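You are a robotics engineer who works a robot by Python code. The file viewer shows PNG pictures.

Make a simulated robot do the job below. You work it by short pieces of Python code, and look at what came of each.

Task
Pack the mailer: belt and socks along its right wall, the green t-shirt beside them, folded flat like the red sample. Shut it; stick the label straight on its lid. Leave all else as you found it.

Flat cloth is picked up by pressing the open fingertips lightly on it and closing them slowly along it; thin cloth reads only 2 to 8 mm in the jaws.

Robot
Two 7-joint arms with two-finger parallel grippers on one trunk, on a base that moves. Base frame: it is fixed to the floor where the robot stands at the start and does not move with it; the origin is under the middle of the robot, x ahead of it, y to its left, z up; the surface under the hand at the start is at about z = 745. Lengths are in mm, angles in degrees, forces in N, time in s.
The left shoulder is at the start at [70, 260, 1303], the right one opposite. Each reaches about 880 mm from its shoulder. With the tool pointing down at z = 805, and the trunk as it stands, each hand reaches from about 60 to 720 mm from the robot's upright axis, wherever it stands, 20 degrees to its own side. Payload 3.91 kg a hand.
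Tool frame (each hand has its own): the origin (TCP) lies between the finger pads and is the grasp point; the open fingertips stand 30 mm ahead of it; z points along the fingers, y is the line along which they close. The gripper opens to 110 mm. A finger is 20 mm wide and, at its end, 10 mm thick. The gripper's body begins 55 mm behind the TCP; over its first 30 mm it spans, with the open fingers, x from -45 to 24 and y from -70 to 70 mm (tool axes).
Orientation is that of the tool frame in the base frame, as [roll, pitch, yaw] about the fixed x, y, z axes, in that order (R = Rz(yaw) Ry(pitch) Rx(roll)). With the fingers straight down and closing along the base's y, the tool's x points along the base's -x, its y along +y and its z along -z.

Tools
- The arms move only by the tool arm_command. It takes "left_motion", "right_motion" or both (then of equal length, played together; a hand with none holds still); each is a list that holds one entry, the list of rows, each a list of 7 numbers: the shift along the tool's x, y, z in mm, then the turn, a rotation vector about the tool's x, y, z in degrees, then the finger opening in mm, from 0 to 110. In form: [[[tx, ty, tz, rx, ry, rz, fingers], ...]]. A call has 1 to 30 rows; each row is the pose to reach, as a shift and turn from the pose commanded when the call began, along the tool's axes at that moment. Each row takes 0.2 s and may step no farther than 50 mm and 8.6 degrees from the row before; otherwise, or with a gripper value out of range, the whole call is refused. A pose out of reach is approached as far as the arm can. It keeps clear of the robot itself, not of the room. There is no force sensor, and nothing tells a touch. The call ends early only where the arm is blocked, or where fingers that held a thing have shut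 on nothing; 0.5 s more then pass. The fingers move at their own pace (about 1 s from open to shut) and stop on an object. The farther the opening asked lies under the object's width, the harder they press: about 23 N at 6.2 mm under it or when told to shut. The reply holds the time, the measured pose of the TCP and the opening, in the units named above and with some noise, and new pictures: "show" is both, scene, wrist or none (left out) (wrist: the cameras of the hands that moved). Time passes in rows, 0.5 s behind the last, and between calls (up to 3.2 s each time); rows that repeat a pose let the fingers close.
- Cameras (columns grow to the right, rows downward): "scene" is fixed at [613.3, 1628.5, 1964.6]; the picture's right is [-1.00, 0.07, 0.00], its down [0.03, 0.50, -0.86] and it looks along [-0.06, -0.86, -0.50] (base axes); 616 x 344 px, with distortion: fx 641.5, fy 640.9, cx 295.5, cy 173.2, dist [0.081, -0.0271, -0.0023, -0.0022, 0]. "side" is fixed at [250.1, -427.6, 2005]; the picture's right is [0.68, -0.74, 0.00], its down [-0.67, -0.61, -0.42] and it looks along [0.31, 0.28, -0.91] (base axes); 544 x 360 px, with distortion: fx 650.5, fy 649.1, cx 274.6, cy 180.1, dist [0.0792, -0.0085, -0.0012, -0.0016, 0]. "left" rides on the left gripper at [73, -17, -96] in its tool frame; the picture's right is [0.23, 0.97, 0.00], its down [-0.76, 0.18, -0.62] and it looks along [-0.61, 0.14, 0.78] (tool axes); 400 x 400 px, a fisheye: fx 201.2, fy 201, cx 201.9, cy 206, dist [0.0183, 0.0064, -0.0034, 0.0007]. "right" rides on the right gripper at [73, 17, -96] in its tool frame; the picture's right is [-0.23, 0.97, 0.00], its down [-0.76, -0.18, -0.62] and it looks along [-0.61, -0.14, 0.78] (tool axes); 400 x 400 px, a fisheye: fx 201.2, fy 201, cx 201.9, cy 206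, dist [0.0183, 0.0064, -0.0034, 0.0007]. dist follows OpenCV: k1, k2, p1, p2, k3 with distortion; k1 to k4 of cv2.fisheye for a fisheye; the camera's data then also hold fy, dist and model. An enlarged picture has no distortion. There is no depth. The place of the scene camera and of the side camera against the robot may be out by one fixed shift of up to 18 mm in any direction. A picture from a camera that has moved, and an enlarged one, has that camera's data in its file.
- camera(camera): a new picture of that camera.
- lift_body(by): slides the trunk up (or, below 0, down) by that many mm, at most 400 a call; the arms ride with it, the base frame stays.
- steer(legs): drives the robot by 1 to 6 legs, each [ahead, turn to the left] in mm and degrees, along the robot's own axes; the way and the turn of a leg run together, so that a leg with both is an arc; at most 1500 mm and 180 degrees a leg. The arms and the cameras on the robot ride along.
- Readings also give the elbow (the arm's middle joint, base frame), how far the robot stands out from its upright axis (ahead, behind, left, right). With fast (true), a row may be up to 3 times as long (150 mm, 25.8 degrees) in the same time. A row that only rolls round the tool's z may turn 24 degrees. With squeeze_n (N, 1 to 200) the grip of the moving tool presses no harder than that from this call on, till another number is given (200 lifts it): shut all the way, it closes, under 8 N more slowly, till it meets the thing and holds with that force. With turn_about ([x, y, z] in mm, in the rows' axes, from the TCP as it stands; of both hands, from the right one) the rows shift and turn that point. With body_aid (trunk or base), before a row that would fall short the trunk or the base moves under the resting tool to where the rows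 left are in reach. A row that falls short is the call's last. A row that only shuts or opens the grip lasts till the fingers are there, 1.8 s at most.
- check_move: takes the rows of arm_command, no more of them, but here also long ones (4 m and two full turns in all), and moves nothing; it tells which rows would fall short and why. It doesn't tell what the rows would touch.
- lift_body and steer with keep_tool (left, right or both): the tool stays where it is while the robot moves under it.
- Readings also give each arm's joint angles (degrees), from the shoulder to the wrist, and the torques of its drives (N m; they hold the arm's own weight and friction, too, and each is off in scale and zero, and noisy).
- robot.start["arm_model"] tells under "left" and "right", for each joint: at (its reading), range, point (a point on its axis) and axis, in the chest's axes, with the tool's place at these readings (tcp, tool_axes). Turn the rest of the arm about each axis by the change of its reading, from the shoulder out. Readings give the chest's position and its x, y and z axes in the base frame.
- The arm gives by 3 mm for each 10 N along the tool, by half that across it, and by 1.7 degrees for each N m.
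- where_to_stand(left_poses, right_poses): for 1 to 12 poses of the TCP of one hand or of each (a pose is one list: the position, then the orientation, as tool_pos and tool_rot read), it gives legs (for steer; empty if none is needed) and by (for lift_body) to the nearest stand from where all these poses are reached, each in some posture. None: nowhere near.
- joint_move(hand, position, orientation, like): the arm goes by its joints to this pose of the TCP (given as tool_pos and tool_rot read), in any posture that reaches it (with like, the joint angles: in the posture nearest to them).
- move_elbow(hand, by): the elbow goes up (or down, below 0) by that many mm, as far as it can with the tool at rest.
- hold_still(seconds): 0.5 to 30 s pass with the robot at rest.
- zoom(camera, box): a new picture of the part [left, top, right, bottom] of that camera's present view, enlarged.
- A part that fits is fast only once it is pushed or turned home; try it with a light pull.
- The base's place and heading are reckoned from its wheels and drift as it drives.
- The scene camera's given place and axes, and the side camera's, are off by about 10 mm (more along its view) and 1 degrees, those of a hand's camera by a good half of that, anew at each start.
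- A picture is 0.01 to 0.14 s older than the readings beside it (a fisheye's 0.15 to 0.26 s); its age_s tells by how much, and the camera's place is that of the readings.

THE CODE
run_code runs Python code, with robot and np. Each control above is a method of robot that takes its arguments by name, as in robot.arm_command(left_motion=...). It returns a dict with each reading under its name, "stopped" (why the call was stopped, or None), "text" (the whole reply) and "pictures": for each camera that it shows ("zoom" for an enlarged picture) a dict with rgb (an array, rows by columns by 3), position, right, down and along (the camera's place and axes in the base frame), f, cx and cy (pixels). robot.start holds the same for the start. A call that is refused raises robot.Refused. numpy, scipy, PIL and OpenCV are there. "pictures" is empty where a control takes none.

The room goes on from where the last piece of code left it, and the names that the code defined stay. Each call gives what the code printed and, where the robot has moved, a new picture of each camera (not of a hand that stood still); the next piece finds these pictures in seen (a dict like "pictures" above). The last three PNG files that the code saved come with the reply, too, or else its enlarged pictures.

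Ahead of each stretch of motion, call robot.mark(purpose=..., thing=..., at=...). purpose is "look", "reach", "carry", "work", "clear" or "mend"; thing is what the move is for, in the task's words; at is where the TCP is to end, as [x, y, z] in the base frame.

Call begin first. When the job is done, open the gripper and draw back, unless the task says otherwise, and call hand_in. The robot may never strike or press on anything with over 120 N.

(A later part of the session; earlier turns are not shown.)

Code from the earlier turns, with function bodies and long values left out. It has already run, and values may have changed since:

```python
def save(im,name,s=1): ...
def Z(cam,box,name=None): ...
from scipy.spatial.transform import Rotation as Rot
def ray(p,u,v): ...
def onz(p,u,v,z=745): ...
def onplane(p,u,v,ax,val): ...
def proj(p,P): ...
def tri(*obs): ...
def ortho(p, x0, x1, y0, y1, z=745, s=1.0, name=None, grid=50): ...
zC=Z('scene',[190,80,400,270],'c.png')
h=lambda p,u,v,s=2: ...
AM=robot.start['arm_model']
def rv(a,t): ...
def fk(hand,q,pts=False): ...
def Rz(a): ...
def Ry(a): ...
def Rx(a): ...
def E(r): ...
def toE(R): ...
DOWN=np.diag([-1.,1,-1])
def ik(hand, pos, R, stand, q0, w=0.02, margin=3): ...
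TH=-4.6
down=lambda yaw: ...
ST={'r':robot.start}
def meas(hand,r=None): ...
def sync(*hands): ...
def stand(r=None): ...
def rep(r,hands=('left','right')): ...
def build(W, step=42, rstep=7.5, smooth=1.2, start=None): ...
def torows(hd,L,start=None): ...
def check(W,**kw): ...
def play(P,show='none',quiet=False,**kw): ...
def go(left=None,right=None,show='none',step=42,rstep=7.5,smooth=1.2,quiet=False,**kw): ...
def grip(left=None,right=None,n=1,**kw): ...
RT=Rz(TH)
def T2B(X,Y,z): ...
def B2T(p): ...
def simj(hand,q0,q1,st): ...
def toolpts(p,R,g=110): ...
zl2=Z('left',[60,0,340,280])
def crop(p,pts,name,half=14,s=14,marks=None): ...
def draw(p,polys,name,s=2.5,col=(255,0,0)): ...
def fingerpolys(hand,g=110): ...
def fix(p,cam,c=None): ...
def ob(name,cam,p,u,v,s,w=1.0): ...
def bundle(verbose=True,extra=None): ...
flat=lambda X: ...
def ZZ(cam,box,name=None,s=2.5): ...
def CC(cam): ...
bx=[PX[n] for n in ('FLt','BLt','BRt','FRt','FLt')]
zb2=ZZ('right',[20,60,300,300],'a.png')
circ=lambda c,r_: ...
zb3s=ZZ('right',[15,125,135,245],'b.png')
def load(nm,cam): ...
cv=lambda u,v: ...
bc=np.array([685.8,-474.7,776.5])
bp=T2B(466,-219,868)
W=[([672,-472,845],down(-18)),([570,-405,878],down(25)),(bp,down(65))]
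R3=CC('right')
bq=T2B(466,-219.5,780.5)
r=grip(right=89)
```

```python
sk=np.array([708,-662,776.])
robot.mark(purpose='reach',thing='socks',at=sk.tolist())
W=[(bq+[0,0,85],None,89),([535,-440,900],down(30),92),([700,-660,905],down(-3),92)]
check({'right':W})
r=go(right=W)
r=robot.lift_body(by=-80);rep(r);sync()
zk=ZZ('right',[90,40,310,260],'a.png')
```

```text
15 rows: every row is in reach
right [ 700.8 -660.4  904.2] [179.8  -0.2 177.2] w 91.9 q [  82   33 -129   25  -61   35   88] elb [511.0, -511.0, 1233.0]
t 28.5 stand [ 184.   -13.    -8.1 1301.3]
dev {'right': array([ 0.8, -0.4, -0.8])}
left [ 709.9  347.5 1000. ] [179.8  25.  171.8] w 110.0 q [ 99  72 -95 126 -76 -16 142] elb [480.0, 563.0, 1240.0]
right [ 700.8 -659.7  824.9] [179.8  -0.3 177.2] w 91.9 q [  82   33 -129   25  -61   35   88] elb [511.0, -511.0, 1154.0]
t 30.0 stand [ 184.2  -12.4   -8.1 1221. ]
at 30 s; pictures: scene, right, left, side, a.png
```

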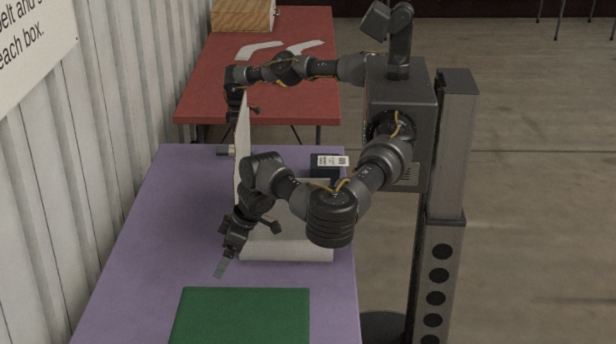

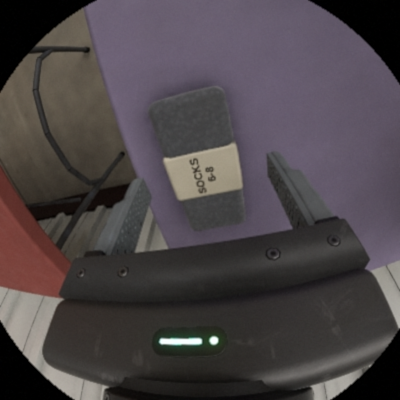

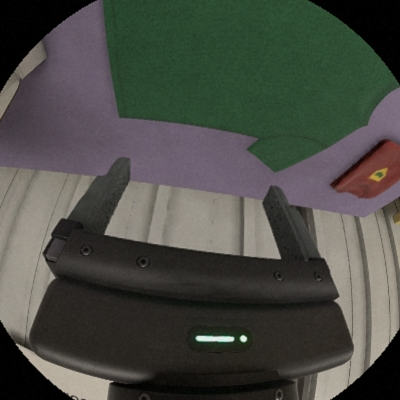

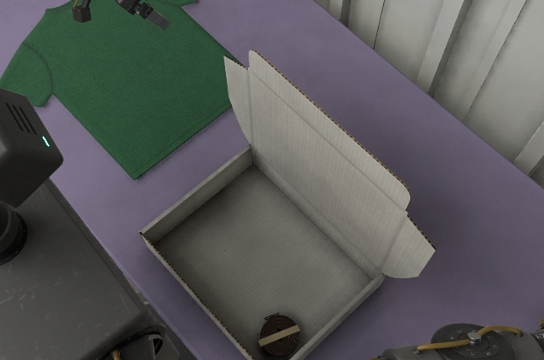

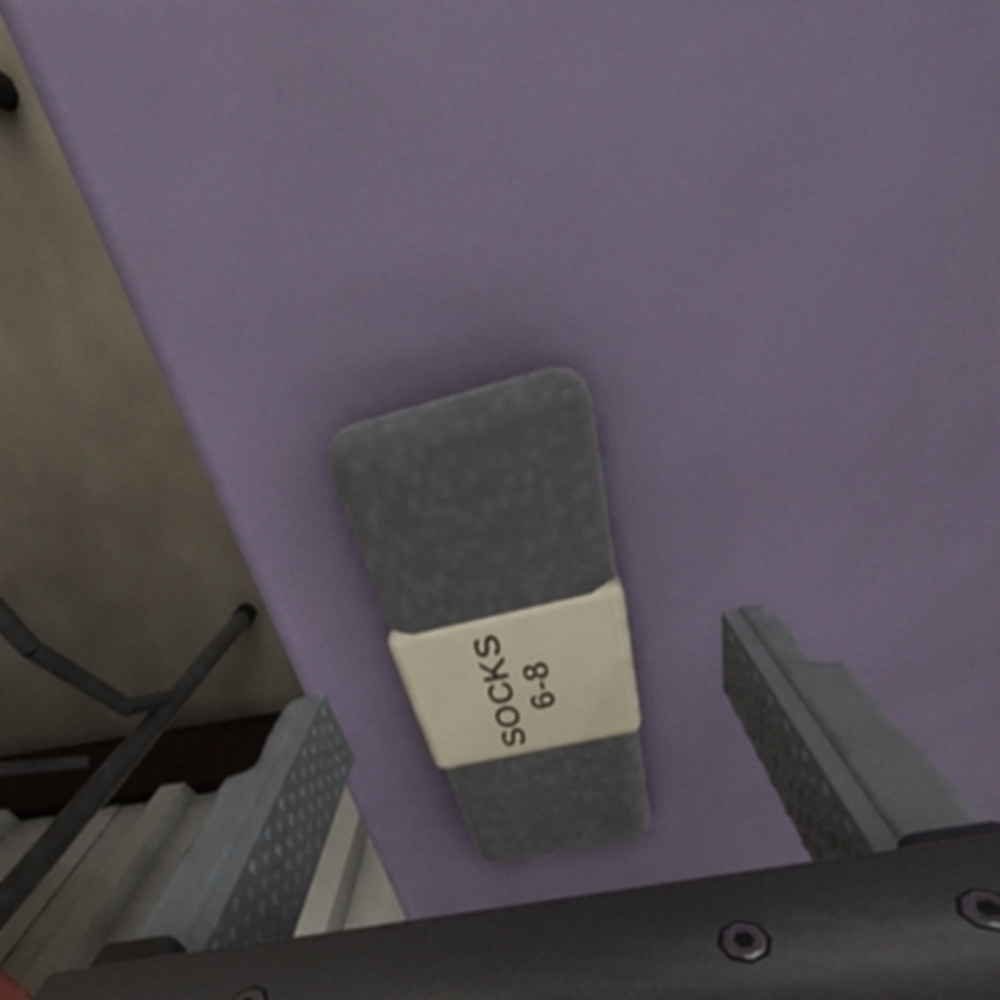

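```python
print(tri(h(zk,389,632,2.5),h(zb3s,286,487,2.5),h(zb2,405,685,2.5)),tri(h(zk,440,768,2.5),h(zb3s,383,644,2.5),h(zb2,452,750,2.5)),tri(h(zk,638,728,2.5),h(zb3s,637,667,2.5),h(zb2,545,743,2.5)))
_=ortho(zk,620,820,-740,-590,z=757,name='a.png',s=4,grid=10)
sd4=ZZ('side',[220,260,400,360]);draw(sd4,[bx],'b.png')
```

```text
(array([ 694.5, -695.7,  757.2]), [1.3, 2.4, 1.2]) (array([ 743.3, -698. ,  758.1]), [0.8, 2.7, 2.2]) (array([ 745.8, -632.5,  757.2]), [0.7, 1.9, 2.0])
at 30 s; pictures: a.png, b.png
```

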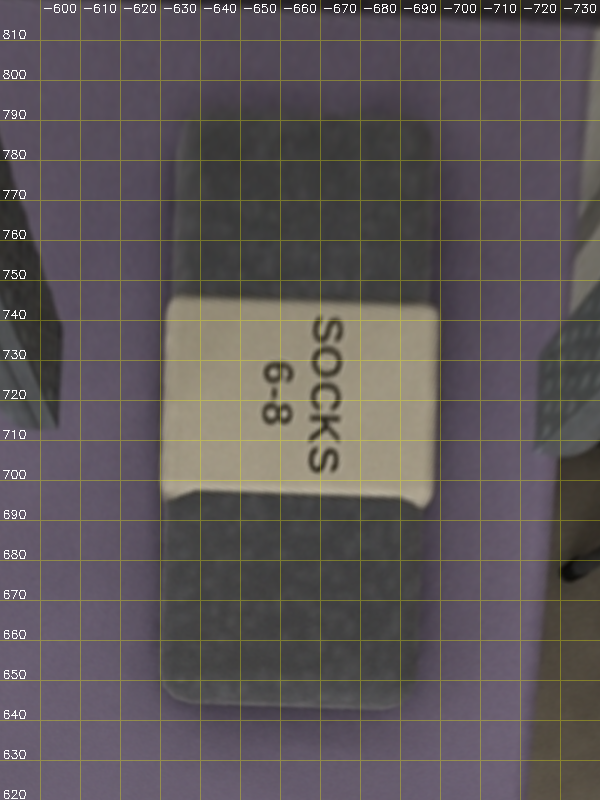

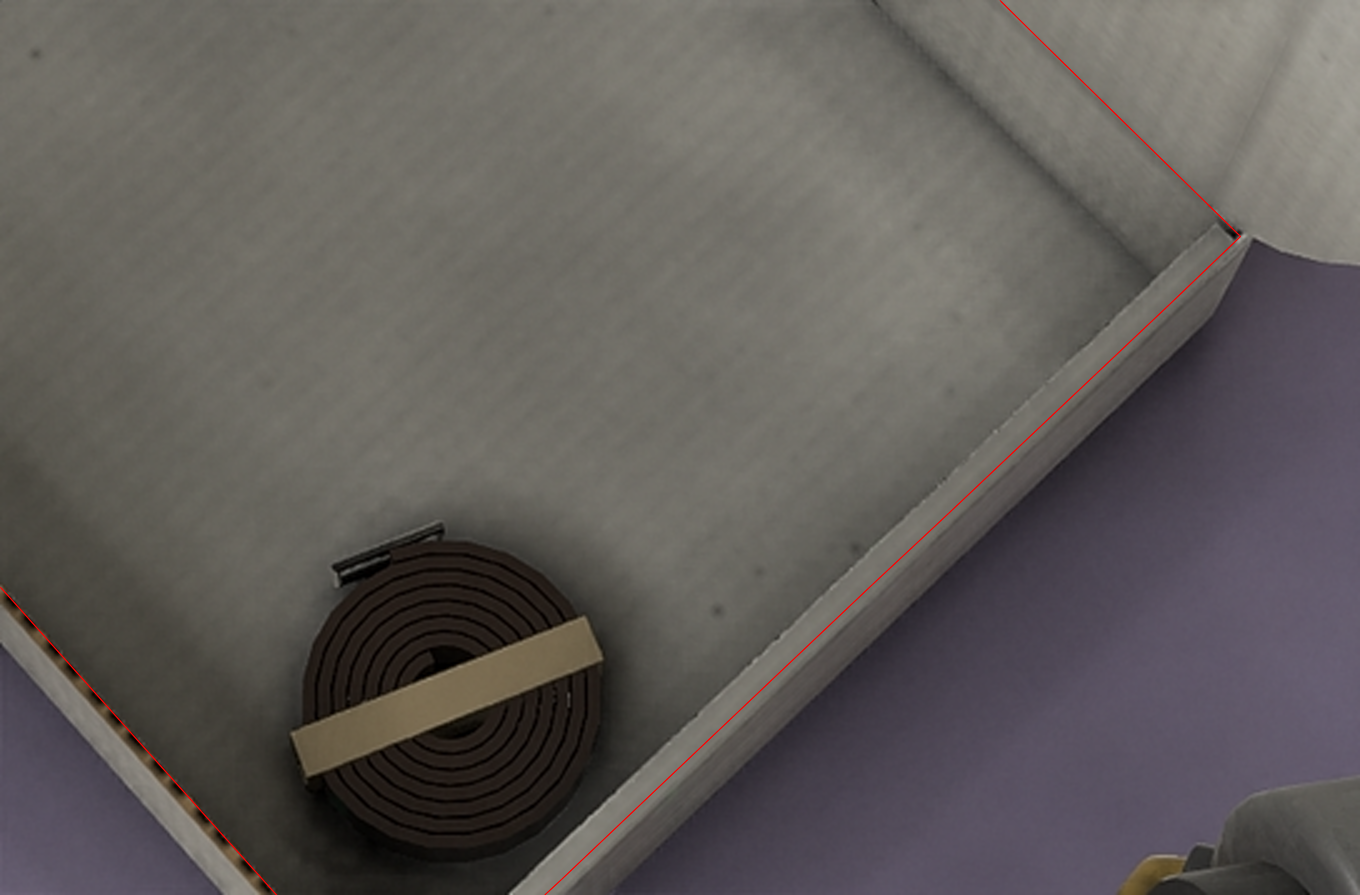

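```python
sk=np.array([711,-664.3,776.])
W=[(sk+[0,0,22],down(-2),88),(sk,down(-2),88,16)]
check({'right':W})
r=go(right=W)
r=grip(right=0,squeeze_n=20)
```

```text
4 rows: every row is in reach
right [ 710.5 -662.8  776.2] [180.    0.6 177.8] w 88.0 q [  74   28 -146   17  -40   50  105] elb [513.0, -488.0, 1105.0]
t 31.4 stand [ 184.5  -12.6   -8.  1221.9]
dev {'right': array([-0.5,  1.5,  0.2])}
right [ 711.2 -663.1  776.1] [-179.9    0.5  177.9] w 65.0 q [  74   28 -147   17  -40   50  106] elb [513.0, -487.0, 1104.0]
t 32.9 stand [ 184.5  -12.5   -8.1 1221.9]
dev {'right': array([0.2, 1.2, 0.1])}
at 33 s; pictures: scene, right, side
```

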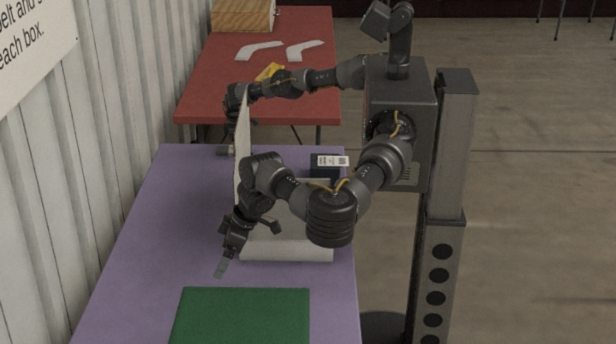

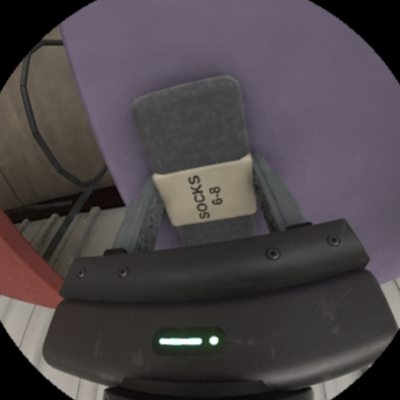

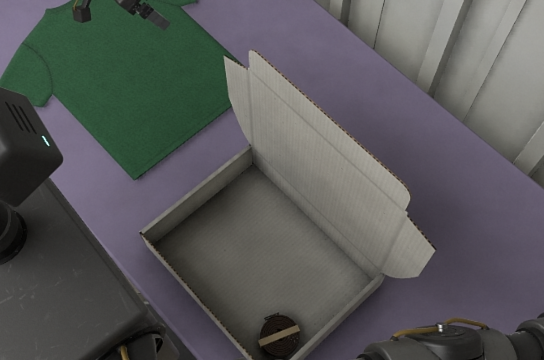

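```python
sp=T2B(580,-211,865)
robot.mark(purpose='carry',thing='socks',at=[float(sp[0]),float(sp[1]),780])
W=[(sk+[-3,3,25],None,0,15),([660,-620,860],down(-2)),([540,-470,875],down(-3)),([540,-330,872],down(-4.8)),(sp,down(-4.8))]
check({'right':W},step=38)
r=go(right=W,step=38)
R4=CC('right')
rect=lambda X0,X1,Y0,Y1,z:[T2B(X0,Y0,z),T2B(X1,Y0,z),T2B(X1,Y1,z),T2B(X0,Y1,z),T2B(X0,Y0,z)]
draw(R4,[bx,rect(513,663,-245,-177,748),rect(513,663,-245,-177,848)],'a.png')
```

```text
16 rows: right hand would fall short: row 15, 16 (row 15: joint 5, 7 at its end (1 is at the shoulder); short by 38.0 mm and 0.0 degrees; the last pose is in reach with the trunk moved by 50.0 mm; with body_aid the robot looks for a place from which the rows are in reach)
!! time: 36.4
left_tool_pos: [710.0, 347.6, 999.6]
left_tool_rot: [179.8, 25.0, 171.8]
left_width: 110.0
left_joint angles: [98.8, 72.5, -95.1, 126.4, -76.2, -16.0, 142.1]
left_joint torques: [15.33, -1.38, 5.57, 1.84, 0.77, -0.36, -0.05]
left_elbow: [480.0, 563.1, 1240.0]
right_tool_pos: [548.6, -308.5, 867.1]
right_tool_rot: [179.9, 0.3, 175.6]
right_width: 65.0
right_joint angles: [80.1, 38.7, -96.5, 125.0, -83.8, -13.8, 172.4]
right_joint torques: [18.47, 1.45, 5.06, 1.75, 0.25, -0.05, 0.0]
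right_elbow: [494.0, -534.0, 1164.0]
right hand out of reach, approached as far as the arm can: row 15 (row 15: joint 5, 7 at its end (1 is at the shoulder); short by 38.0 mm and 0.0 degrees)
right joints allow a turn about the tool's z of: [0.0, -340.0]
trunk travel left (down, up): [-731.0, 209.0]
robot x, y, heading: [185.7, -12.0, -7.9]
stands out: [490.0, 280.0, 680.0, 540.0]
chest position: [184.4, -12.3, 1220.9]
chest axes: [[0.9901, -0.1401, 0.0], [0.1401, 0.9901, -0.0002], [0.0, 0.0002, 1.0]]
right [ 548.6 -308.5  867.1] [179.9   0.3 175.6] w 65.0 q [ 80  39 -96 125 -84 -14 172] elb [494.0, -534.0, 1164.0]
t 36.4 stand [ 184.4  -12.3   -8.1 1220.9]
dev {'right': array([-12.6, -51.7,   2.1])}
at 36 s; pictures: scene, right, side, a.png
```

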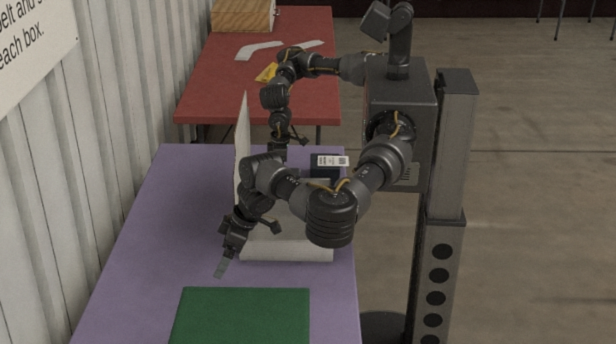

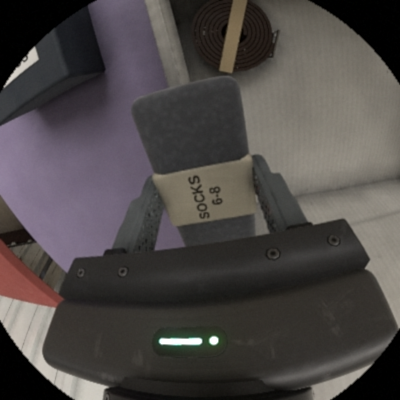

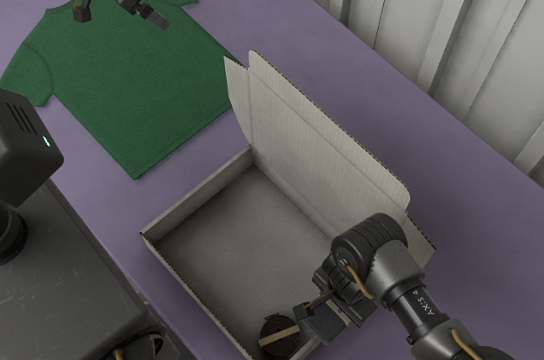

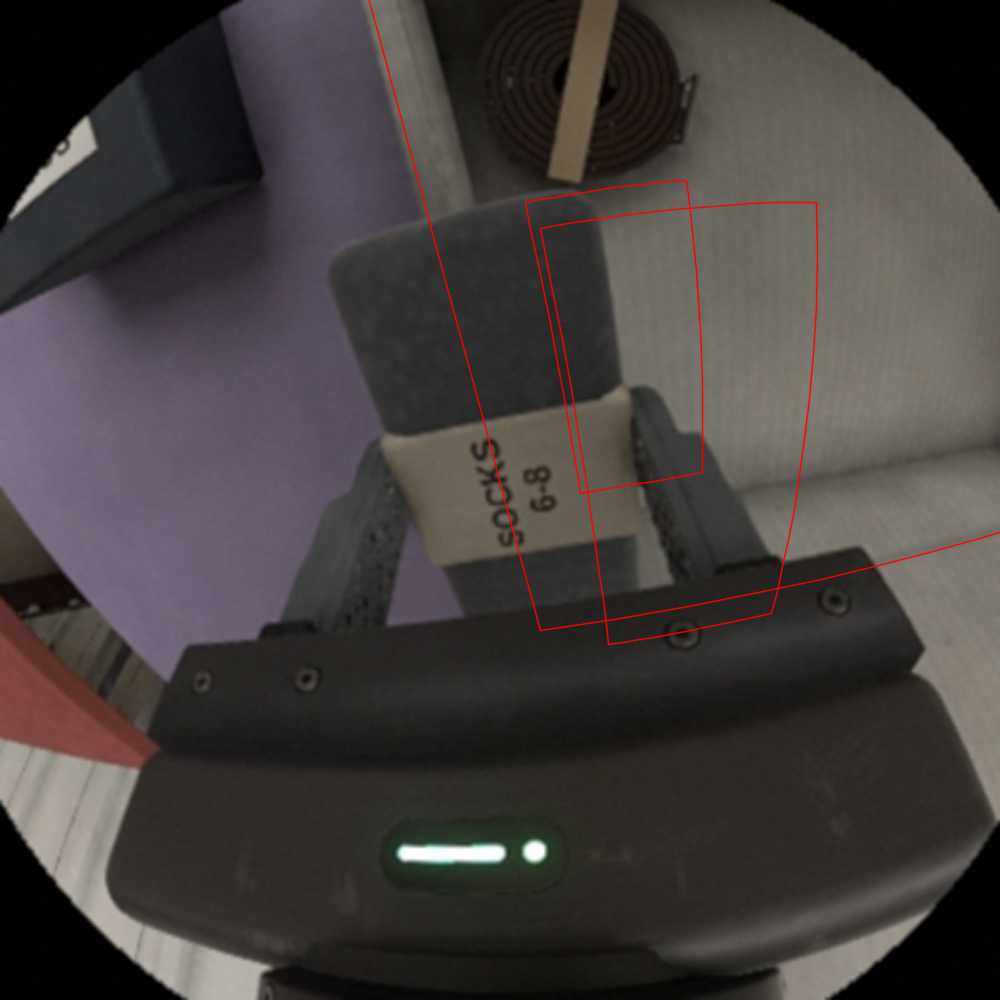

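```python
r=robot.lift_body(by=80,keep_tool='right');rep(r);sync()
def check(W,**kw):
    P=build(W,**kw);N=len(next(iter(P.values())))
    return checkP(P)
def checkP(P,verbose=True):
    N=len(next(iter(P.values())))
    idx=np.unique(np.linspace(0,N-1,min(N,30)).round().astype(int))
    r=robot.check_move(**{hd+'_motion':[torows(hd,[P[hd][i] for i in idx])] for hd in P})
    ok='every row is in reach' in r['text'] and 'short' not in r['text']
    if verbose or not ok: print(N,'rows:',r['text'])
    return ok
def go(left=None,right=None,show='none',step=42,rstep=7.5,smooth=1.2,quiet=False,force=False,**kw):
    W={k:v for k,v in (('left',left),('right',right)) if v}
    P=build(W,step,rstep,smooth)
    if not force and not checkP(P,False): raise RuntimeError('not in reach, nothing moved')
    return play(P,show,quiet,**kw)
sq=T2B(580,-211,780.5)
check({'right':[(T2B(580,-211,862),down(-4.8)),(sq+[0,0,20],None),(sq,None,None,14)]})
```

```text
left [ 710.6  347.2 1079.1] [179.8  24.9 171.8] w 110.0 q [ 99  72 -95 126 -76 -16 142] elb [480.0, 563.0, 1320.0]
right [ 548.8 -308.3  866.4] [179.9   0.2 175.6] w 65.0 q [  71   38 -100  115  -76  -23  162] elb [484.0, -527.0, 1190.0]
t 38.4 stand [ 184.8  -12.4   -8.1 1300.4]
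6 rows: every row is in reach
at 38 s; pictures: scene, left, side
```

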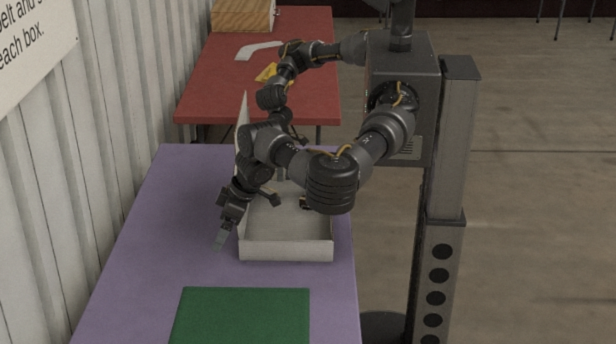

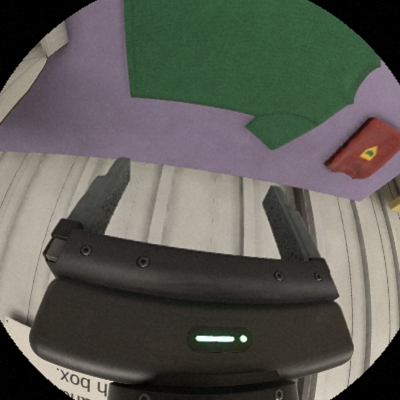

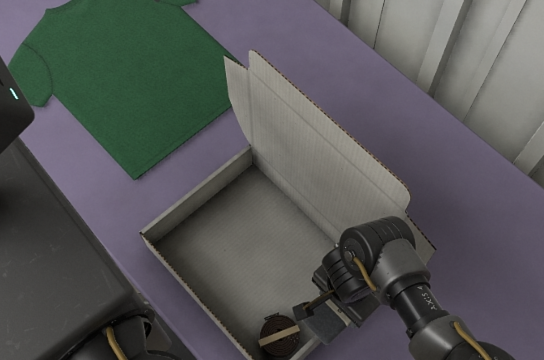

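```python
sq=T2B(583,-212,780.5)
r=go(right=[(T2B(583,-212,860),down(-4.8)),(sq+[0,0,20],None),(sq,None,None,14)],step=35)
robot.mark(purpose='clear',thing='socks',at=[float(sq[0]),float(sq[1]),865])
r=grip(right=73)
```

```text
right [ 564.6 -258.6  780.5] [-179.9    0.   175. ] w 65.0 q [  63   27 -104   98  -66  -27  155] elb [503.0, -468.0, 1136.0]
t 39.9 stand [ 184.4  -12.8   -8.1 1301. ]
dev {'right': array([ 0.5, -0.5,  0. ])}
right [ 564.1 -258.   781. ] [-179.9   -0.1  175. ] w 73.1 q [  63   27 -104   98  -67  -27  156] elb [503.0, -468.0, 1136.0]
t 40.8 stand [ 184.6  -12.3   -8.  1301. ]
dev {'right': array([-0. ,  0.1,  0.5])}
at 41 s; pictures: scene, right, side
```

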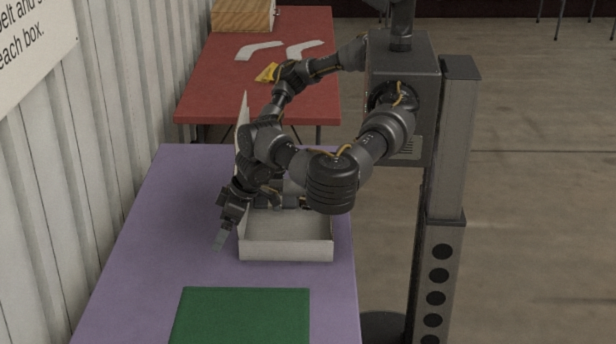

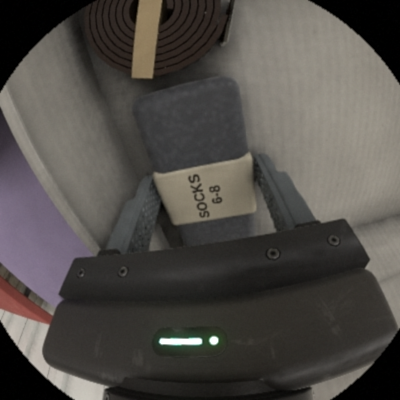

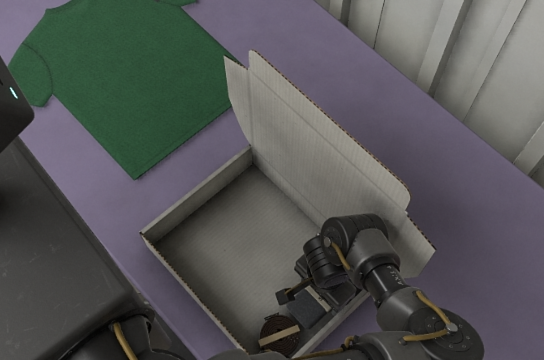

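```python
import time
def TR(yaw,tx=0,ty=0):
    # table-frame: yaw, fingers leaning toward +X by tx, toward +Y by ty
    return RT@Ry(-tx)@Rx(ty)@Rz(yaw)@DOWN
def Tst(X,Y,hd,z): p=T2B(X,Y,0);return (p[0],p[1],hd+TH,z)
LID=np.array([T2B(684,Y,z) for Y in np.linspace(-265,100,12) for z in np.linspace(830,1157,10)]+[T2B(684,Y,z) for Y in (130,158,-300,-328) for z in np.linspace(900,1070,6)])
def segd(a,b,P):
    t=np.clip((P-a)@(b-a)/((b-a)@(b-a)),0,1);return np.linalg.norm(P-(a+t[:,None]*(b-a)),axis=1).min()
def armpts(hand,q,st):
    p,R,P=fk(hand,q,True);Rc=Rz(st[2]);c=np.array([st[0],st[1],st[3]]);return np.array([Rc@a+c for a in (P[1],P[3],P[5],p)])
def lidclear(hand,q,st):
    A=armpts(hand,q,st);return round(min(segd(A[i],A[i+1],LID) for i in range(3)))
seqL=[('nS',(400,600,775),TR(-90)),('nS1',(553,600,880),TR(-90,-10)),('nS2',(700,600,790),TR(-90,-25)),('fS',(908,597,775),TR(-90)),('fS1',(753,600,880),TR(-90,10)),('fS2',(605,600,795),TR(-90,25)),('h0',(730,260,775),TR(-180)),('h1',(730,480,960),TR(-180,0,-10)),('h2',(730,700,795),TR(-180,0,-25)),('p',(730,500,778),TR(-180)),('p1',(700,560,1040),TR(-150))]
seqR=[('nH',(492,260,775),TR(90)),('nH2',(610,260,790),TR(90,-25)),('fH',(812,260,775),TR(90)),('fH2',(700,260,790),TR(90,25)),('h0',(576,260,775),TR(0)),('h1',(576,480,960),TR(0,0,-10)),('h2',(576,700,795),TR(0,0,-25)),('p',(576,500,778),TR(0)),('p1',(600,440,1040),TR(30))]
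for st in [Tst(220,540,-15,1250),Tst(200,580,-25,1220)]:
    print(np.array(st))
    for hand,seq in (('left',seqL),('right',seqR)):
        q=np.array([70,40,-105,110,-70,-25,80.])
        for nm,p,R in seq:
            q,e,el=ik(hand,T2B(*p),R,st,q);print('  ',hand[0],nm,np.round(q).astype(int),e,B2T(el).round(),lidclear(hand,q,st))
```

```text
[ 262.6  520.6  -19.6 1250. ]
   l nS [  64  -12 -134  133  -81  -45  167] 0.1 [ 636.  596. 1068.] 440
   l nS1 [  86   20 -114  132  -67  -11  123] 0.0 [ 733.  778. 1214.] 453
   l nS2 [  82   18 -124   82  -57   22   79] 0.0 [ 728.  772. 1181.] 446
   l fS [  81    6 -140   42  -45   27   67] 0.0 [ 716.  694. 1166.] 493
   l fS1 [ 101   18 -134  109  -50  -12  101] 0.0 [ 731.  771. 1300.] 443
   l fS2 [  82   -7 -144  125  -74  -48  156] 0.0 [ 691.  614. 1174.] 455
   l h0 [ 50 -20 -41  34 -53 -65 -71] 39.4 [ 588.  557. 1043.] 145
   l h1 [  72  -14   25    5  -81 -112  -74] 118.2 [ 684.  605. 1163.] 295
   l h2 [  49   20   30    5  -81  -78 -124] 119.2 [ 664.  838. 1040.] 579
   l p [  22  -18    7   81  -61 -112 -106] 0.0 [483. 624. 925.] 345
   l p1 [  14   -4  -16  131   -1 -112 -118] 138.2 [459. 706. 891.] 391
   r nH [  67   30 -109  120  -73  -33   73] 0.0 [ 478.   33. 1105.] 198
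   r nH2 [  75   12 -110   72  -81   11   46] 0.0 [ 556.  132. 1142.] 69
   r fH [  76   -9 -138   28  -52   30   39] 0.1 [ 583.  254. 1141.] 99
   r fH2 [  85   17 -133   99  -34  -32   59] 0.0 [ 549.   89. 1200.] 99
   r h0 [  80   22 -123  106  -56  -18  156] 0.0 [ 531.   69. 1170.] 128
   r h1 [  97  -15 -106   92  -81   15  169] 61.1 [ 597.  300. 1284.] 252
   r h2 [  21  -20  -81   80    9 -108   54] 94.2 [387. 390. 930.] 377
   r p [  11   -9  -51   96    9 -110   28] 0.0 [330. 327. 891.] 342
   r p1 [  13  -10  -38  129    0 -112   -6] 136.3 [344. 325. 895.] 292
[ 245.9  562.1  -29.6 1220. ]
   l nS [  80  -19 -144  136  -53  -41  169] 10.6 [ 624.  513. 1137.] 367
   l nS1 [ 105   16 -136  136  -42   -9  131] 0.0 [ 738.  711. 1295.] 453
   l nS2 [  94   22 -144   92  -35   27   95] 0.0 [ 751.  747. 1222.] 446
   l fS [  88   17 -144   57  -40   25   78] 0.0 [ 744.  714. 1184.] 493
   l fS1 [ 109   23 -141  114  -47  -10  109] 0.0 [ 741.  759. 1311.] 443
   l fS2 [  87   -6 -144  130  -76  -44  168] 0.0 [ 688.  579. 1174.] 430
   l h0 [  80  -20 -130   35  -52   21    3] 29.2 [ 616.  506. 1138.] 137
   l h1 [ 108   21 -120  106  -54    7   19] 0.0 [ 737.  742. 1319.] 325
   l h2 [  88   60 -133  112  -24   -7  -23] 0.0 [ 696.  984. 1193.] 554
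   l p [  88   13 -127   89  -52   -1   11] 0.0 [ 738.  685. 1188.] 345
   l p1 [ 120   27 -116  119  -67   17   55] 0.0 [ 717.  787. 1381.] 402
   r nH [  73   25 -106  111  -74  -23   61] 0.0 [ 405.   53. 1109.] 217
   r nH2 [  81   -5 -123   50  -81   26   29] 0.1 [ 512.  216. 1143.] 98
   r fH [  77  -18 -144   18  -47   37   35] 31.8 [ 517.  293. 1113.] 112
   r fH2 [  90    7 -135   88  -30  -19   54] 0.0 [ 485.  130. 1201.] 107
   r h0 [  85   13 -122   95  -57   -8  146] 0.0 [ 463.  101. 1171.] 148
   r h1 [ 103  -19 -104   91  -81   14  169] 25.8 [ 527.  308. 1288.] 292
   r h2 [  23  -20  -83   85    8 -108   47] 104.9 [343. 401. 903.] 419
   r p [  14  -15  -47   92    0 -112   24] 2.2 [302. 380. 877.] 357
   r p1 [  21  -17  -38  119    0 -112  -14] 139.5 [344. 368. 896.] 294
at 41 s; pictures: none, as the robot has not moved
```

```python
RG=np.array(AM['left']['range']);PS=np.radians(np.arange(-180,180,4.))
Mir=np.diag([1.,-1,1])
def aik(hand,pos,R,st,margin=2):
    # returns q[psi,branch,7], ok[psi,branch], elbow[psi,3] (base frame)
    Rc=Rz(st[2]);c=np.array([st[0],st[1],st[3]]);p=Rc.T@(np.array(pos)-c);Rl=Rc.T@R
    if hand=='right': p=Mir@p;Rl=Mir@Rl@Mir
    S=np.array([69.8,260.2,0]);w=p-190*Rl[:,2]-S;d=np.linalg.norm(w)
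    u=np.array([31.1,0,-378.4]);f0=np.array([-31.1,0,-309.6]);a=np.linalg.norm(u);b=np.linalg.norm(f0)
    cs=(d*d-a*a-b*b)/(2*a*b)
    if abs(cs)>1: return None
    q4=np.arccos(cs)+np.arctan2(31.1,378.4)+np.arctan2(31.1,309.6)
    R4=rv([0,-1,0],q4);w0=u+R4@f0;n0=w0/np.linalg.norm(w0);n=w/d
    e0=u-n0*(u@n0);e0/=np.linalg.norm(e0);A0=np.stack([n0,e0,np.cross(n0,e0)],1)
    up=np.array([0,0,1.]);e1=up-n*(up@n);e1/=np.linalg.norm(e1);e2=np.cross(e1,n)
    e=np.cos(PS)[:,None]*e1+np.sin(PS)[:,None]*e2
    A=np.stack([np.tile(n,(len(PS),1)),e,np.cross(n,e)],2);Rs=A@A0.T
    s=Rot.from_matrix(Rs).as_euler('YXZ',degrees=True);s[:,0]*=-1
    Rw=np.transpose(Rs@R4,(0,2,1))@Rl@DOWN.T
    t=Rot.from_matrix(Rw).as_euler('ZYZ',degrees=True);t[:,1]*=-1
    wrap=lambda x:(x+180)%360-180
    s2=np.stack([wrap(s[:,0]+180),wrap(180-s[:,1]),wrap(s[:,2]+180)],1);t2=np.stack([wrap(t[:,0]+180),-t[:,1],wrap(t[:,2]+180)],1)
    q4=np.full((len(PS),1),np.degrees(q4))
    Q=np.stack([np.hstack([x,q4,y]) for x in (s,s2) for y in (t,t2)],1)
    m=np.minimum(Q-RG[:,0],RG[:,1]-Q).min(2)
    el=Rs@u+S
    if hand=='right': el=el@Mir
    return Q,m,el@Rc.T+c
import warnings;warnings.filterwarnings('ignore')
p,R=meas('right');Q,m,el=aik('right',p,R,stand());i=np.argmin(np.linalg.norm(el-ST['r']['right_elbow'],axis=1));print(Q[i,m[i].argmax()],ST['r']['right_joint angles'],np.degrees(PS[i]))
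p,R=meas('left');Q,m,el=aik('left',p,R,stand());i=np.argmin(np.linalg.norm(el-ST['r']['left_elbow'],axis=1));print(Q[i,m[i].argmax()],ST['r']['left_joint angles'],np.degrees(PS[i]))
UP=(np.degrees(PS)>=-20)&(np.degrees(PS)<=125)
def marg(hand,p,R,st):
    o=aik(hand,p,R,st)
    if o is None: return -99
    return o[1][UP][:,:2].max()
def stands(L,Rr,Xs=(120,170,220,260),Ys=range(300,760,50),Hs=range(-45,46,15),Zs=(1300,1220,1140),top=12):
    out=[]
    for X in Xs:
      for Y in Ys:
        for H in Hs:
          for z in Zs:
            st=Tst(X,Y,H,z);m=99
            for hand,seq in (('left',L),('right',Rr)):
                for nm,p,R in seq:
                    v=marg(hand,T2B(*p),R,st)
                    if v<m: m=v;wn=hand[0]+nm
                    if m<-15: break
                if m<-15: break
            out.append((round(float(m),1),wn,X,Y,H,z))
    for o in sorted(out,reverse=True)[:top]: print(o)
t0=time.time()
print('half fold, left far');stands(seqL[6:10],seqR[4:8])
print('half fold, right far');stands([(n,p,TR(0,0,ty)) for (n,p,_),ty in zip(seqR[4:8],(0,-10,-25,0))],[(n,p,TR(180,0,ty)) for (n,p,_),ty in zip(seqL[6:10],(0,-10,-25,0))])
print(time.time()-t0)
```

```text
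[  67.4   31.7 -120.8  103.1   56.1  -56.4   84.4] [63.2, 27.1, -104.1, 98.4, -66.7, -27.2, 155.5] 72.0
[-56.3 101.9  42.3 127.4  65.2 -58.8  55.5] [98.7, 72.4, -95.0, 126.4, -76.2, -16.1, 142.1] 76.0
half fold, left far
(-6.9, 'rh2', 260, 750, -45, 1140)
(-9.5, 'rh2', 260, 500, 0, 1140)
(-9.5, 'lh0', 260, 600, -15, 1140)
(-10.2, 'rh2', 260, 650, -30, 1140)
(-12.3, 'rh2', 260, 700, -45, 1220)
(-12.3, 'rh2', 220, 650, -30, 1140)
(-12.9, 'rh2', 260, 400, 15, 1140)
(-13.5, 'rh2', 260, 700, -45, 1140)
(-13.6, 'rh2', 220, 400, 15, 1140)
(-14.7, 'rh2', 260, 550, -15, 1140)
(-15.0, 'rh2', 260, 550, -15, 1220)
(-15.0, 'lh0', 220, 500, 0, 1140)
half fold, right far
(-7.7, 'lh0', 260, 450, 15, 1140)
(-7.8, 'lh0', 260, 300, 45, 1140)
(-10.8, 'lh0', 260, 400, 30, 1220)
(-11.3, 'lh0', 260, 550, 0, 1140)
(-11.6, 'lh0', 260, 400, 30, 1140)
(-11.9, 'lh0', 220, 550, 0, 1140)
(-12.8, 'lh0', 260, 550, 0, 1220)
(-13.7, 'lh0', 260, 350, 45, 1220)
(-13.9, 'lh0', 220, 400, 30, 1140)
(-14.9, 'lh0', 260, 350, 45, 1140)
(-15.1, 'lh1', 220, 350, -45, 1300)
(-15.2, 'rh1', 220, 350, -15, 1220)
1.741342544555664
at 41 s; pictures: none, as the robot has not moved
```

```python
Q7=np.radians(np.arange(-170,171,5.));Q6=np.radians(np.arange(-115,116,5.))
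u_=np.array([31.1,0,-378.4]);f_=np.array([-31.1,0,-232.1]);a_=np.linalg.norm(u_);b_=np.linalg.norm(f_);off_=np.arctan2(31.1,378.4)+np.arctan2(31.1,232.1)
def _geo(W,Rh,q7,q6):
    # Rh: frame after joint 7; returns frame after joint 5 etc.
    c7,s7,c6,s6=np.cos(q7),np.sin(q7),np.cos(q6),np.sin(q6)
    x6=c7[...,None]*Rh[:,0]-s7[...,None]*Rh[:,1];y6=s7[...,None]*Rh[:,0]+c7[...,None]*Rh[:,1];z6=Rh[:,2]
    x5=c6[...,None]*x6-s6[...,None]*z6;z5=s6[...,None]*x6+c6[...,None]*z6
    v=-(W+77.5*z5);d=np.linalg.norm(v,axis=-1)
    cs=(d*d-a_*a_-b_*b_)/(2*a_*b_);q4=np.arccos(np.where(abs(cs)<=1,cs,np.nan))+off_
    sx=-(np.cos(q4)*u_[0]+np.sin(q4)*u_[2])-f_[0];sz=-(-np.sin(q4)*u_[0]+np.cos(q4)*u_[2])-f_[2]
    return (v*x5).sum(-1)-sx,q4,x5,y6,z5,v,sx,sz
def aik(hand,pos,R,st):
    Rc=Rz(st[2]);c=np.array([st[0],st[1],st[3]]);p=Rc.T@(np.array(pos)-c);Rl=Rc.T@R
    if hand=='right': p=Mir@p;Rl=Mir@Rl@Mir
    S=np.array([69.8,260.2,0]);W=p-190*Rl[:,2]-S;Rh=Rl@DOWN.T
    A,B=np.meshgrid(Q7,Q6,indexing='ij');g=_geo(W,Rh,A,B)[0]
    i,j=np.nonzero(g[:,:-1]*g[:,1:]<0)
    if len(i)==0: return None
    q7=Q7[i];q6=Q6[j]+(Q6[1]-Q6[0])*g[i,j]/(g[i,j]-g[i,j+1])
    g,q4,x5,y5,z5,v,sx,sz=_geo(W,Rh,q7,q6)
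    z4=(v-sx[:,None]*x5)/sz[:,None];z4/=np.linalg.norm(z4,axis=1)[:,None];z4-=x5*(z4*x5).sum(1)[:,None];y4=np.cross(z4,x5)
    q5=np.arctan2((y5*z4).sum(1),(y5*y4).sum(1))
    R4=np.stack([x5,y4,z4],2);R3=R4@Rot.from_rotvec(np.outer(np.nan_to_num(q4),[0,1,0])).as_matrix()
    R3=np.nan_to_num(R3)+np.eye(3)*1e-9
    s=Rot.from_matrix(R3).as_euler('YXZ',degrees=True);s[:,0]*=-1
    wrap=lambda x:(x+180)%360-180
    s2=np.stack([wrap(s[:,0]+180),wrap(180-s[:,1]),wrap(s[:,2]+180)],1)
    t=np.degrees(np.stack([q4,q5*SG5,q6,q7],1));Q=np.vstack([np.hstack([s,t]),np.hstack([s2,t])])
    m=np.nan_to_num(np.minimum(Q-RG[:,0],RG[:,1]-Q).min(1),nan=-99);el=R3@u_+S;el=np.vstack([el,el])
    if hand=='right': el=el@Mir
    return Q,m,el@Rc.T+c
SG5=1
for hd in ('right','left'):
    p,R=meas(hd);Q,m,el=aik(hd,p,R,stand());q=np.array(ST['r'][hd+'_joint angles']);i=np.argmin(np.abs(Q-q).sum(1));print(Q[i],q,el[i],ST['r'][hd+'_elbow'])
```

```text
[  62.    27.3 -102.    98.2  -68.1  -27.9  155. ] [  63.2   27.1 -104.1   98.4  -66.7  -27.2  155.5] [ 499.7 -467.9 1130.8] [503.0, -468.0, 1136.0]
[ 142.7   54.  -165.3  127.1  -37.5  -13.9  145. ] [ 98.7  72.4 -95.  126.4 -76.2 -16.1 142.1] [ 493.3  511.4 1464.7] [480.0, 563.0, 1320.0]
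at 41 s; pictures: none, as the robot has not moved
```

```python
Q7=np.radians(np.arange(-171,172,3.));Q6=np.radians(np.arange(-114,115,3.))
AA,BB=np.meshgrid(Q7,Q6,indexing='ij')
def aik(hand,pos,R,st):
    Rc=Rz(st[2]);c=np.array([st[0],st[1],st[3]]);p=Rc.T@(np.array(pos)-c);Rl=Rc.T@R
    if hand=='right': p=Mir@p;Rl=Mir@Rl@Mir
    S=np.array([69.8,260.2,0]);W=p-190*Rl[:,2]-S;Rh=Rl@DOWN.T
    if np.linalg.norm(W)>690: return None
    g=_geo(W,Rh,AA,BB)[0]
    i,j=np.nonzero(g[:,:-1]*g[:,1:]<0);k,l=np.nonzero(g[:-1]*g[1:]<0)
    if len(i)+len(k)==0: return None
    dq=Q6[1]-Q6[0]
    q7=np.r_[Q7[i],Q7[k]+dq*g[k,l]/(g[k,l]-g[k+1,l])];q6=np.r_[Q6[j]+dq*g[i,j]/(g[i,j]-g[i,j+1]),Q6[l]]
    g,q4,x5,y5,z5,v,sx,sz=_geo(W,Rh,q7,q6)
    z4=(v-sx[:,None]*x5)/sz[:,None];z4-=x5*(z4*x5).sum(1)[:,None];z4/=np.linalg.norm(z4,axis=1)[:,None];y4=np.cross(z4,x5)
    q5=np.arctan2((y5*z4).sum(1),(y5*y4).sum(1))
    good=np.isfinite(q4)&(abs(q5)<1.8)
    if not good.any(): return None
    q4,q5,q6,q7,x5,y4,z4=[a[good] for a in (q4,q5,q6,q7,x5,y4,z4)]
    R3=np.stack([x5,y4,z4],2)@Rot.from_rotvec(np.outer(q4,[0,1,0])).as_matrix()
    s=Rot.from_matrix(R3).as_euler('YXZ',degrees=True);s[:,0]*=-1
    wrap=lambda x:(x+180)%360-180
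    s2=np.stack([wrap(s[:,0]+180),wrap(180-s[:,1]),wrap(s[:,2]+180)],1)
    t=np.degrees(np.stack([q4,q5,q6,q7],1));Q=np.vstack([np.hstack([s,t]),np.hstack([s2,t])])
    m=np.minimum(Q-RG[:,0],RG[:,1]-Q).min(1);el=R3@u_+S;el=np.vstack([el,el])
    if hand=='right': el=el@Mir
    return Q,m,el@Rc.T+c
def best(hand,p,R,st):
    o=aik(hand,p,R,st)
    if o is None: return -99,None,None
    Q,m,el=o;sel=(Q[:,4]<0)&(Q[:,2]<-55)&(Q[:,0]>30)&(Q[:,1]<110)
    if not sel.any(): return -98,None,None
    i=np.argmax(np.where(sel,m,-1e3));return m[i],Q[i],el[i]
marg=lambda *a: best(*a)[0]
t0=time.time()
print('half fold, left far');stands(seqL[6:10],seqR[4:8],top=8)
print('half fold, right far');stands([(n,p,TR(0,0,ty)) for (n,p,_),ty in zip(seqR[4:8],(0,-10,-25,0))],[(n,p,TR(180,0,ty)) for (n,p,_),ty in zip(seqL[6:10],(0,-10,-25,0))],top=8)
print('side folds');stands(seqL[:6],seqR[:4],top=15)
print(time.time()-t0)
```

```text
half fold, left far
(-15.0, 'rh1', 220, 500, -30, 1220)
(-15.3, 'rh1', 220, 400, -15, 1300)
(-15.3, 'rh1', 220, 300, 0, 1300)
(-15.5, 'lp', 260, 450, -45, 1220)
(-15.5, 'lh0', 220, 300, 15, 1220)
(-15.7, 'lh2', 170, 450, -30, 1140)
(-15.9, 'rh1', 170, 600, -45, 1220)
(-16.0, 'lh2', 220, 400, -45, 1300)
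half fold, right far
(-15.0, 'lh1', 120, 400, -45, 1140)
(-15.1, 'rh1', 170, 500, -15, 1220)
(-15.3, 'lh1', 170, 300, -30, 1140)
(-15.3, 'lh0', 220, 650, -30, 1220)
(-15.5, 'lh1', 220, 550, -15, 1140)
(-15.6, 'lh1', 260, 350, -30, 1300)
(-15.6, 'lh0', 170, 300, 30, 1220)
(-15.7, 'lp', 260, 300, 15, 1220)
side folds
(6.3, 'lfS', 260, 300, 0, 1300)
(4.1, 'lfS2', 260, 600, -15, 1300)
(0.2, 'lfS2', 260, 550, -15, 1300)
(-2.0, 'lnS', 260, 650, -15, 1220)
(-3.6, 'lnS', 260, 700, -15, 1220)
(-4.2, 'lnS', 260, 300, 0, 1220)
(-4.3, 'lnS', 260, 500, -15, 1300)
(-4.3, 'lnS', 260, 400, 0, 1300)
(-5.4, 'lnS', 260, 650, -30, 1140)
(-7.3, 'rfH', 260, 300, -15, 1220)
(-7.7, 'lnS', 220, 550, -15, 1140)
(-7.8, 'lnS1', 260, 350, -15, 1220)
(-8.5, 'lnS', 260, 450, 0, 1220)
(-8.6, 'rfH', 170, 500, -15, 1140)
(-8.7, 'lnS', 260, 700, -15, 1140)
10.641687393188477
at 41 s; pictures: none, as the robot has not moved
```

```python
for zc_,zt in ((1300,778),(1220,778),(1140,778),(1300,960),(1220,960)):
    print('chest',zc_,'tcp z',zt,'(left hand; rows x, cols y=-300..500; best margin over yaws -90,-180)')
    for x in range(750,150,-70):
        print('%4d'%x,' '.join('%4d'%max(marg('left',[x,y,zt],down(yw),(0,0,0,zc_)) for yw in (-90,-170)) for y in range(-300,501,50)))
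```

```text
chest 1300 tcp z 778 (left hand; rows x, cols y=-300..500; best margin over yaws -90,-180)
 750  -99  -99  -99  -99  -99  -99  -99  -99  -99  -99  -99  -99  -99  -99  -99  -99  -99
 680  -99  -99  -99  -99  -99  -99  -99  -99  -99  -99  -99  -99  -99  -99  -99  -99  -99
 610  -99  -99  -99  -99  -99  -99  -28   -1   14   23   28   28   29   29   29   21    1
 540  -99  -99  -99  -99  -24    3   13   20   26   28   28   29   30   31   31   32   33
 470  -99  -99  -99  -15    3   11   18   24   27   27   28   29   29   31   31   33   33
 400  -99  -99   -8    0    7   13   19   25   26   25   27   28   29   30   32   35   35
 330  -99  -12   -5    0    7   12   17   21   23   24   22   26   30   31   34   36   39
 260  -23  -13   -6    0    4    9   13   19   17   18   21   21   21   23   26   30   35
 190  -98  -16   -8   -3    0    4    8   12   14   11   12   14   15   16   19   24   28
chest 1220 tcp z 778 (left hand; rows x, cols y=-300..500; best margin over yaws -90,-180)
 750  -99  -99  -99  -99  -99  -99  -99  -99  -99  -99  -99  -99  -99  -99  -99  -99  -99
 680  -99  -99  -99  -99  -99  -99  -99  -99  -18   -6    2    7    6    1   -6  -20  -99
 610  -99  -99  -99  -99  -99  -13    4   14   22   25   25   26   26   25   26   25   24
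 540  -99  -99  -99  -18   -5    8   16   22   25   25   24   26   26   26   27   26   27
 470  -99  -99  -21   -4    5   12   19   25   25   25   24   26   24   27   27   26   26
 400  -99  -28  -10    0    6   13   18   23   23   23   20   24   24   25   22   25   28
 330  -38  -17   -9   -1    5   10   16   21   21   19   11   16   13   18   21   26   26
 260  -22  -18  -10   -3    1    5   10   15    3   10    7    5    6    8  -99   17   12
 190  -26  -20  -13   -8   -4   -1    1    6    7    2    0   -1    0    1    5  -99  -16
chest 1140 tcp z 778 (left hand; rows x, cols y=-300..500; best margin over yaws -90,-180)
 750  -99  -99  -99  -99  -99  -99  -99  -99  -99  -99  -99  -99  -99  -99  -99  -99  -99
 680  -99  -99  -99  -99  -99  -99  -27  -10    3   17   19   19   19   18   11   -2  -15
 610  -99  -99  -99  -99  -15   -1    9   18   22   23   23   23   22   23   22   22   21
 540  -99  -99  -24  -12    0   10   17   23   23   23   23   23   22   22   22   22   21
 470  -99  -27  -16   -2    6   13   19   24   24   23   20   22   21   20   21   20   20
 400  -35  -24   -9    0    6   13   18   24   23   16   19   18   18   16   16   14   18
 330  -35  -19   -9   -2    4   10   14   19   13    5    6    5    6    8  -99    4    9
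 260  -30  -20  -12   -5   -1    4    4    4    3    0   -3   -5   -5   -3    0    6  -98
 190  -32  -23  -16  -11   -7   -3   -4    1   -4   -8  -12  -14  -14  -11   -7   -1    6
chest 1300 tcp z 960 (left hand; rows x, cols y=-300..500; best margin over yaws -90,-180)
 750  -99  -99  -99  -99  -99  -99  -99  -99  -99  -99  -99  -99  -99  -99  -99  -99  -99
 680  -99  -99  -99  -99  -99  -99  -22   -6    7   17   18   19   18   18   15    0  -13
 610  -99  -99  -99  -99  -10    0   10   18   22   21   22   21   21   22   21   20   19
 540  -99  -99  -21  -11    1   10   17   23   24   24   24   22   22   22   22   21   19
 470  -99  -27  -15   -2    6   13   19   24   24   24   22   22   21   17   19   17   18
 400  -35  -23   -9    0    6   13   18   24   22   20   17    5    7   19    9   15   17
 330  -33  -19   -9   -2    3   10   14   17  -99    7    4    3    3    5   -3   13   10
 260  -31  -20  -12   -6    0    4    7    7    1   -3   -6   -8   -7   -5   -1    3  -99
 190  -33  -24  -17  -12   -7   -4   -2    0   -7  -11  -15  -17  -17  -14  -10   -4    4
chest 1220 tcp z 960 (left hand; rows x, cols y=-300..500; best margin over yaws -90,-180)
 750  -99  -99  -99  -99  -99  -99  -99  -99  -99  -99  -27  -26  -27  -31  -99  -99  -99
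 680  -99  -99  -99  -99  -99  -28  -13    0   13   16   16   16   16   15   13    1  -12
 610  -99  -99  -99  -22   -7    1   11   19   20   20   21   20   19   18   17   16   15
 540  -99  -99  -19   -9    2   11   18   24   24   22   21   19   20   17   17   16   14
 470  -99  -24  -13   -1    7   14   19   24   22   24   21   19   15   14   11   14   12
 400  -32  -20   -8    0    7   13   20   24   18   14  -99  -99  -99   -8   14    8    3
 330  -30  -18   -9   -1    5   10   17  -99    6    1   -1   -2   -2    0    3   -6  -27
 260  -30  -20  -12   -6    0    5    2    1   -3   -9  -12  -14  -15  -13   -9   -8  -98
 190  -33  -24  -18  -12   -7  -99    0   -5  -12  -18  -23  -26  -26  -24  -21  -14   -2
at 41 s; pictures: none, as the robot has not moved
```

```python
print('red table feet',B2T(onz(*h(zk,245,612,2.5),z=0)),B2T(onz(*h(zk,8,92,2.5),z=0)))
print('red table corners',B2T(onz(*h(zC,175,128),z=745)),B2T(onz(*h(zC,782,133),z=745)))
zl2f=fix(zl2,'left');print('purple left front corner',B2T(onz(*h(zl2f,972,365,2.5))), 'yellow leg?',B2T(onz(*h(zl2f,903,397,2.5),z=0)))
def table(L,Rr,Xs,Ys,Hs,Zs):
    for X in Xs:
      for z in Zs:
        print('X',X,'z',z,'cols H',list(Hs))
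        for Y in Ys:
            row=[]
            for H in Hs:
                st=Tst(X,Y,H,z);v=[(marg(hand,T2B(*p),R,st),hand[0]+nm) for hand,seq in (('left',L),('right',Rr)) for nm,p,R in seq];m=min(v)
                row.append('%4d %-5s'%m)
            print('  ',Y,' '.join(row))
print('near');table(seqL[:3],seqR[:2],(100,),(500,560,620,680,740),(-30,-20,-10,0),(1300,1220))
print('far');table(seqL[3:6],seqR[2:4],(220,260),(560,620,680,740),(-30,-20,-10,0),(1300,1220))
```

```text
red table feet [  980.9 -1072.9     0. ] [  425.3 -1059.8     0. ]
red table corners [1056.2 -941.7  745. ] [ 310.6 -936.1  745. ]
purple left front corner [ 340.  1156.3  745. ] yellow leg? [ 550.6 2528.1    0. ]
near
X 100 z 1300 cols H [-30, -20, -10, 0]
   500  -99 rnH2   -99 rnH2   -16 lnS2   -99 lnS2 
   560  -99 rnH2   -99 rnH2   -99 lnS2   -99 lnS2 
   620  -99 rnH2   -99 rnH2   -99 lnS2   -99 lnS2 
   680  -99 rnH2   -99 lnS2   -99 lnS2   -99 lnS2 
   740  -99 rnH2   -99 lnS2   -99 lnS2   -99 lnS2 
X 100 z 1220 cols H [-30, -20, -10, 0]
   500  -99 lnS1   -23 rnH2   -99 lnS    -25 lnS2 
   560  -99 rnH2   -99 lnS     -7 lnS2   -99 lnS2 
   620  -99 rnH2   -29 rnH2   -17 lnS2   -99 lnS2 
   680  -99 rnH2   -98 rnH2   -99 lnS2   -99 lnS2 
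   740  -99 rnH2   -99 rnH2   -99 lnS2   -99 lnS2 
far
X 220 z 1300 cols H [-30, -20, -10, 0]
   560  -99 rfH    -99 rfH    -99 lfS    -99 lfS  
   620  -99 rfH    -99 rfH    -99 lfS    -99 lfS  
   680  -99 rfH    -99 lfS    -99 lfS    -99 lfS  
   740  -99 rfH    -99 lfS    -99 lfS    -99 lfS  
X 220 z 1220 cols H [-30, -20, -10, 0]
   560  -99 rfH     -5 lfS2     3 lfS    -99 lfS  
   620 -141 lfS2    -9 rfH    -21 lfS    -99 lfS  
   680  -99 rfH    -20 rfH    -99 lfS    -99 lfS  
   740  -99 rfH    -99 lfS    -99 lfS    -99 lfS  
X 260 z 1300 cols H [-30, -20, -10, 0]
   560  -99 rfH      0 lfS2     3 lfS2   -99 lfS  
   620  -99 rfH     -3 rfH    -24 lfS    -99 lfS  
   680  -99 rfH    -16 rfH    -99 lfS    -99 lfS  
   740  -99 rfH    -99 lfS    -99 lfS    -99 lfS  
X 260 z 1220 cols H [-30, -20, -10, 0]
   560  -99 lfS1   -98 lfS2     1 lfS2    -9 lfS  
   620  -99 lfS2   -98 lfS2     1 lfS2   -99 lfS  
   680  -99 rfH      1 lfS2   -16 lfS    -99 lfS  
   740  -99 rfH      0 lfS    -99 lfS    -99 lfS
at 41 s; pictures: none, as the robot has not moved
```

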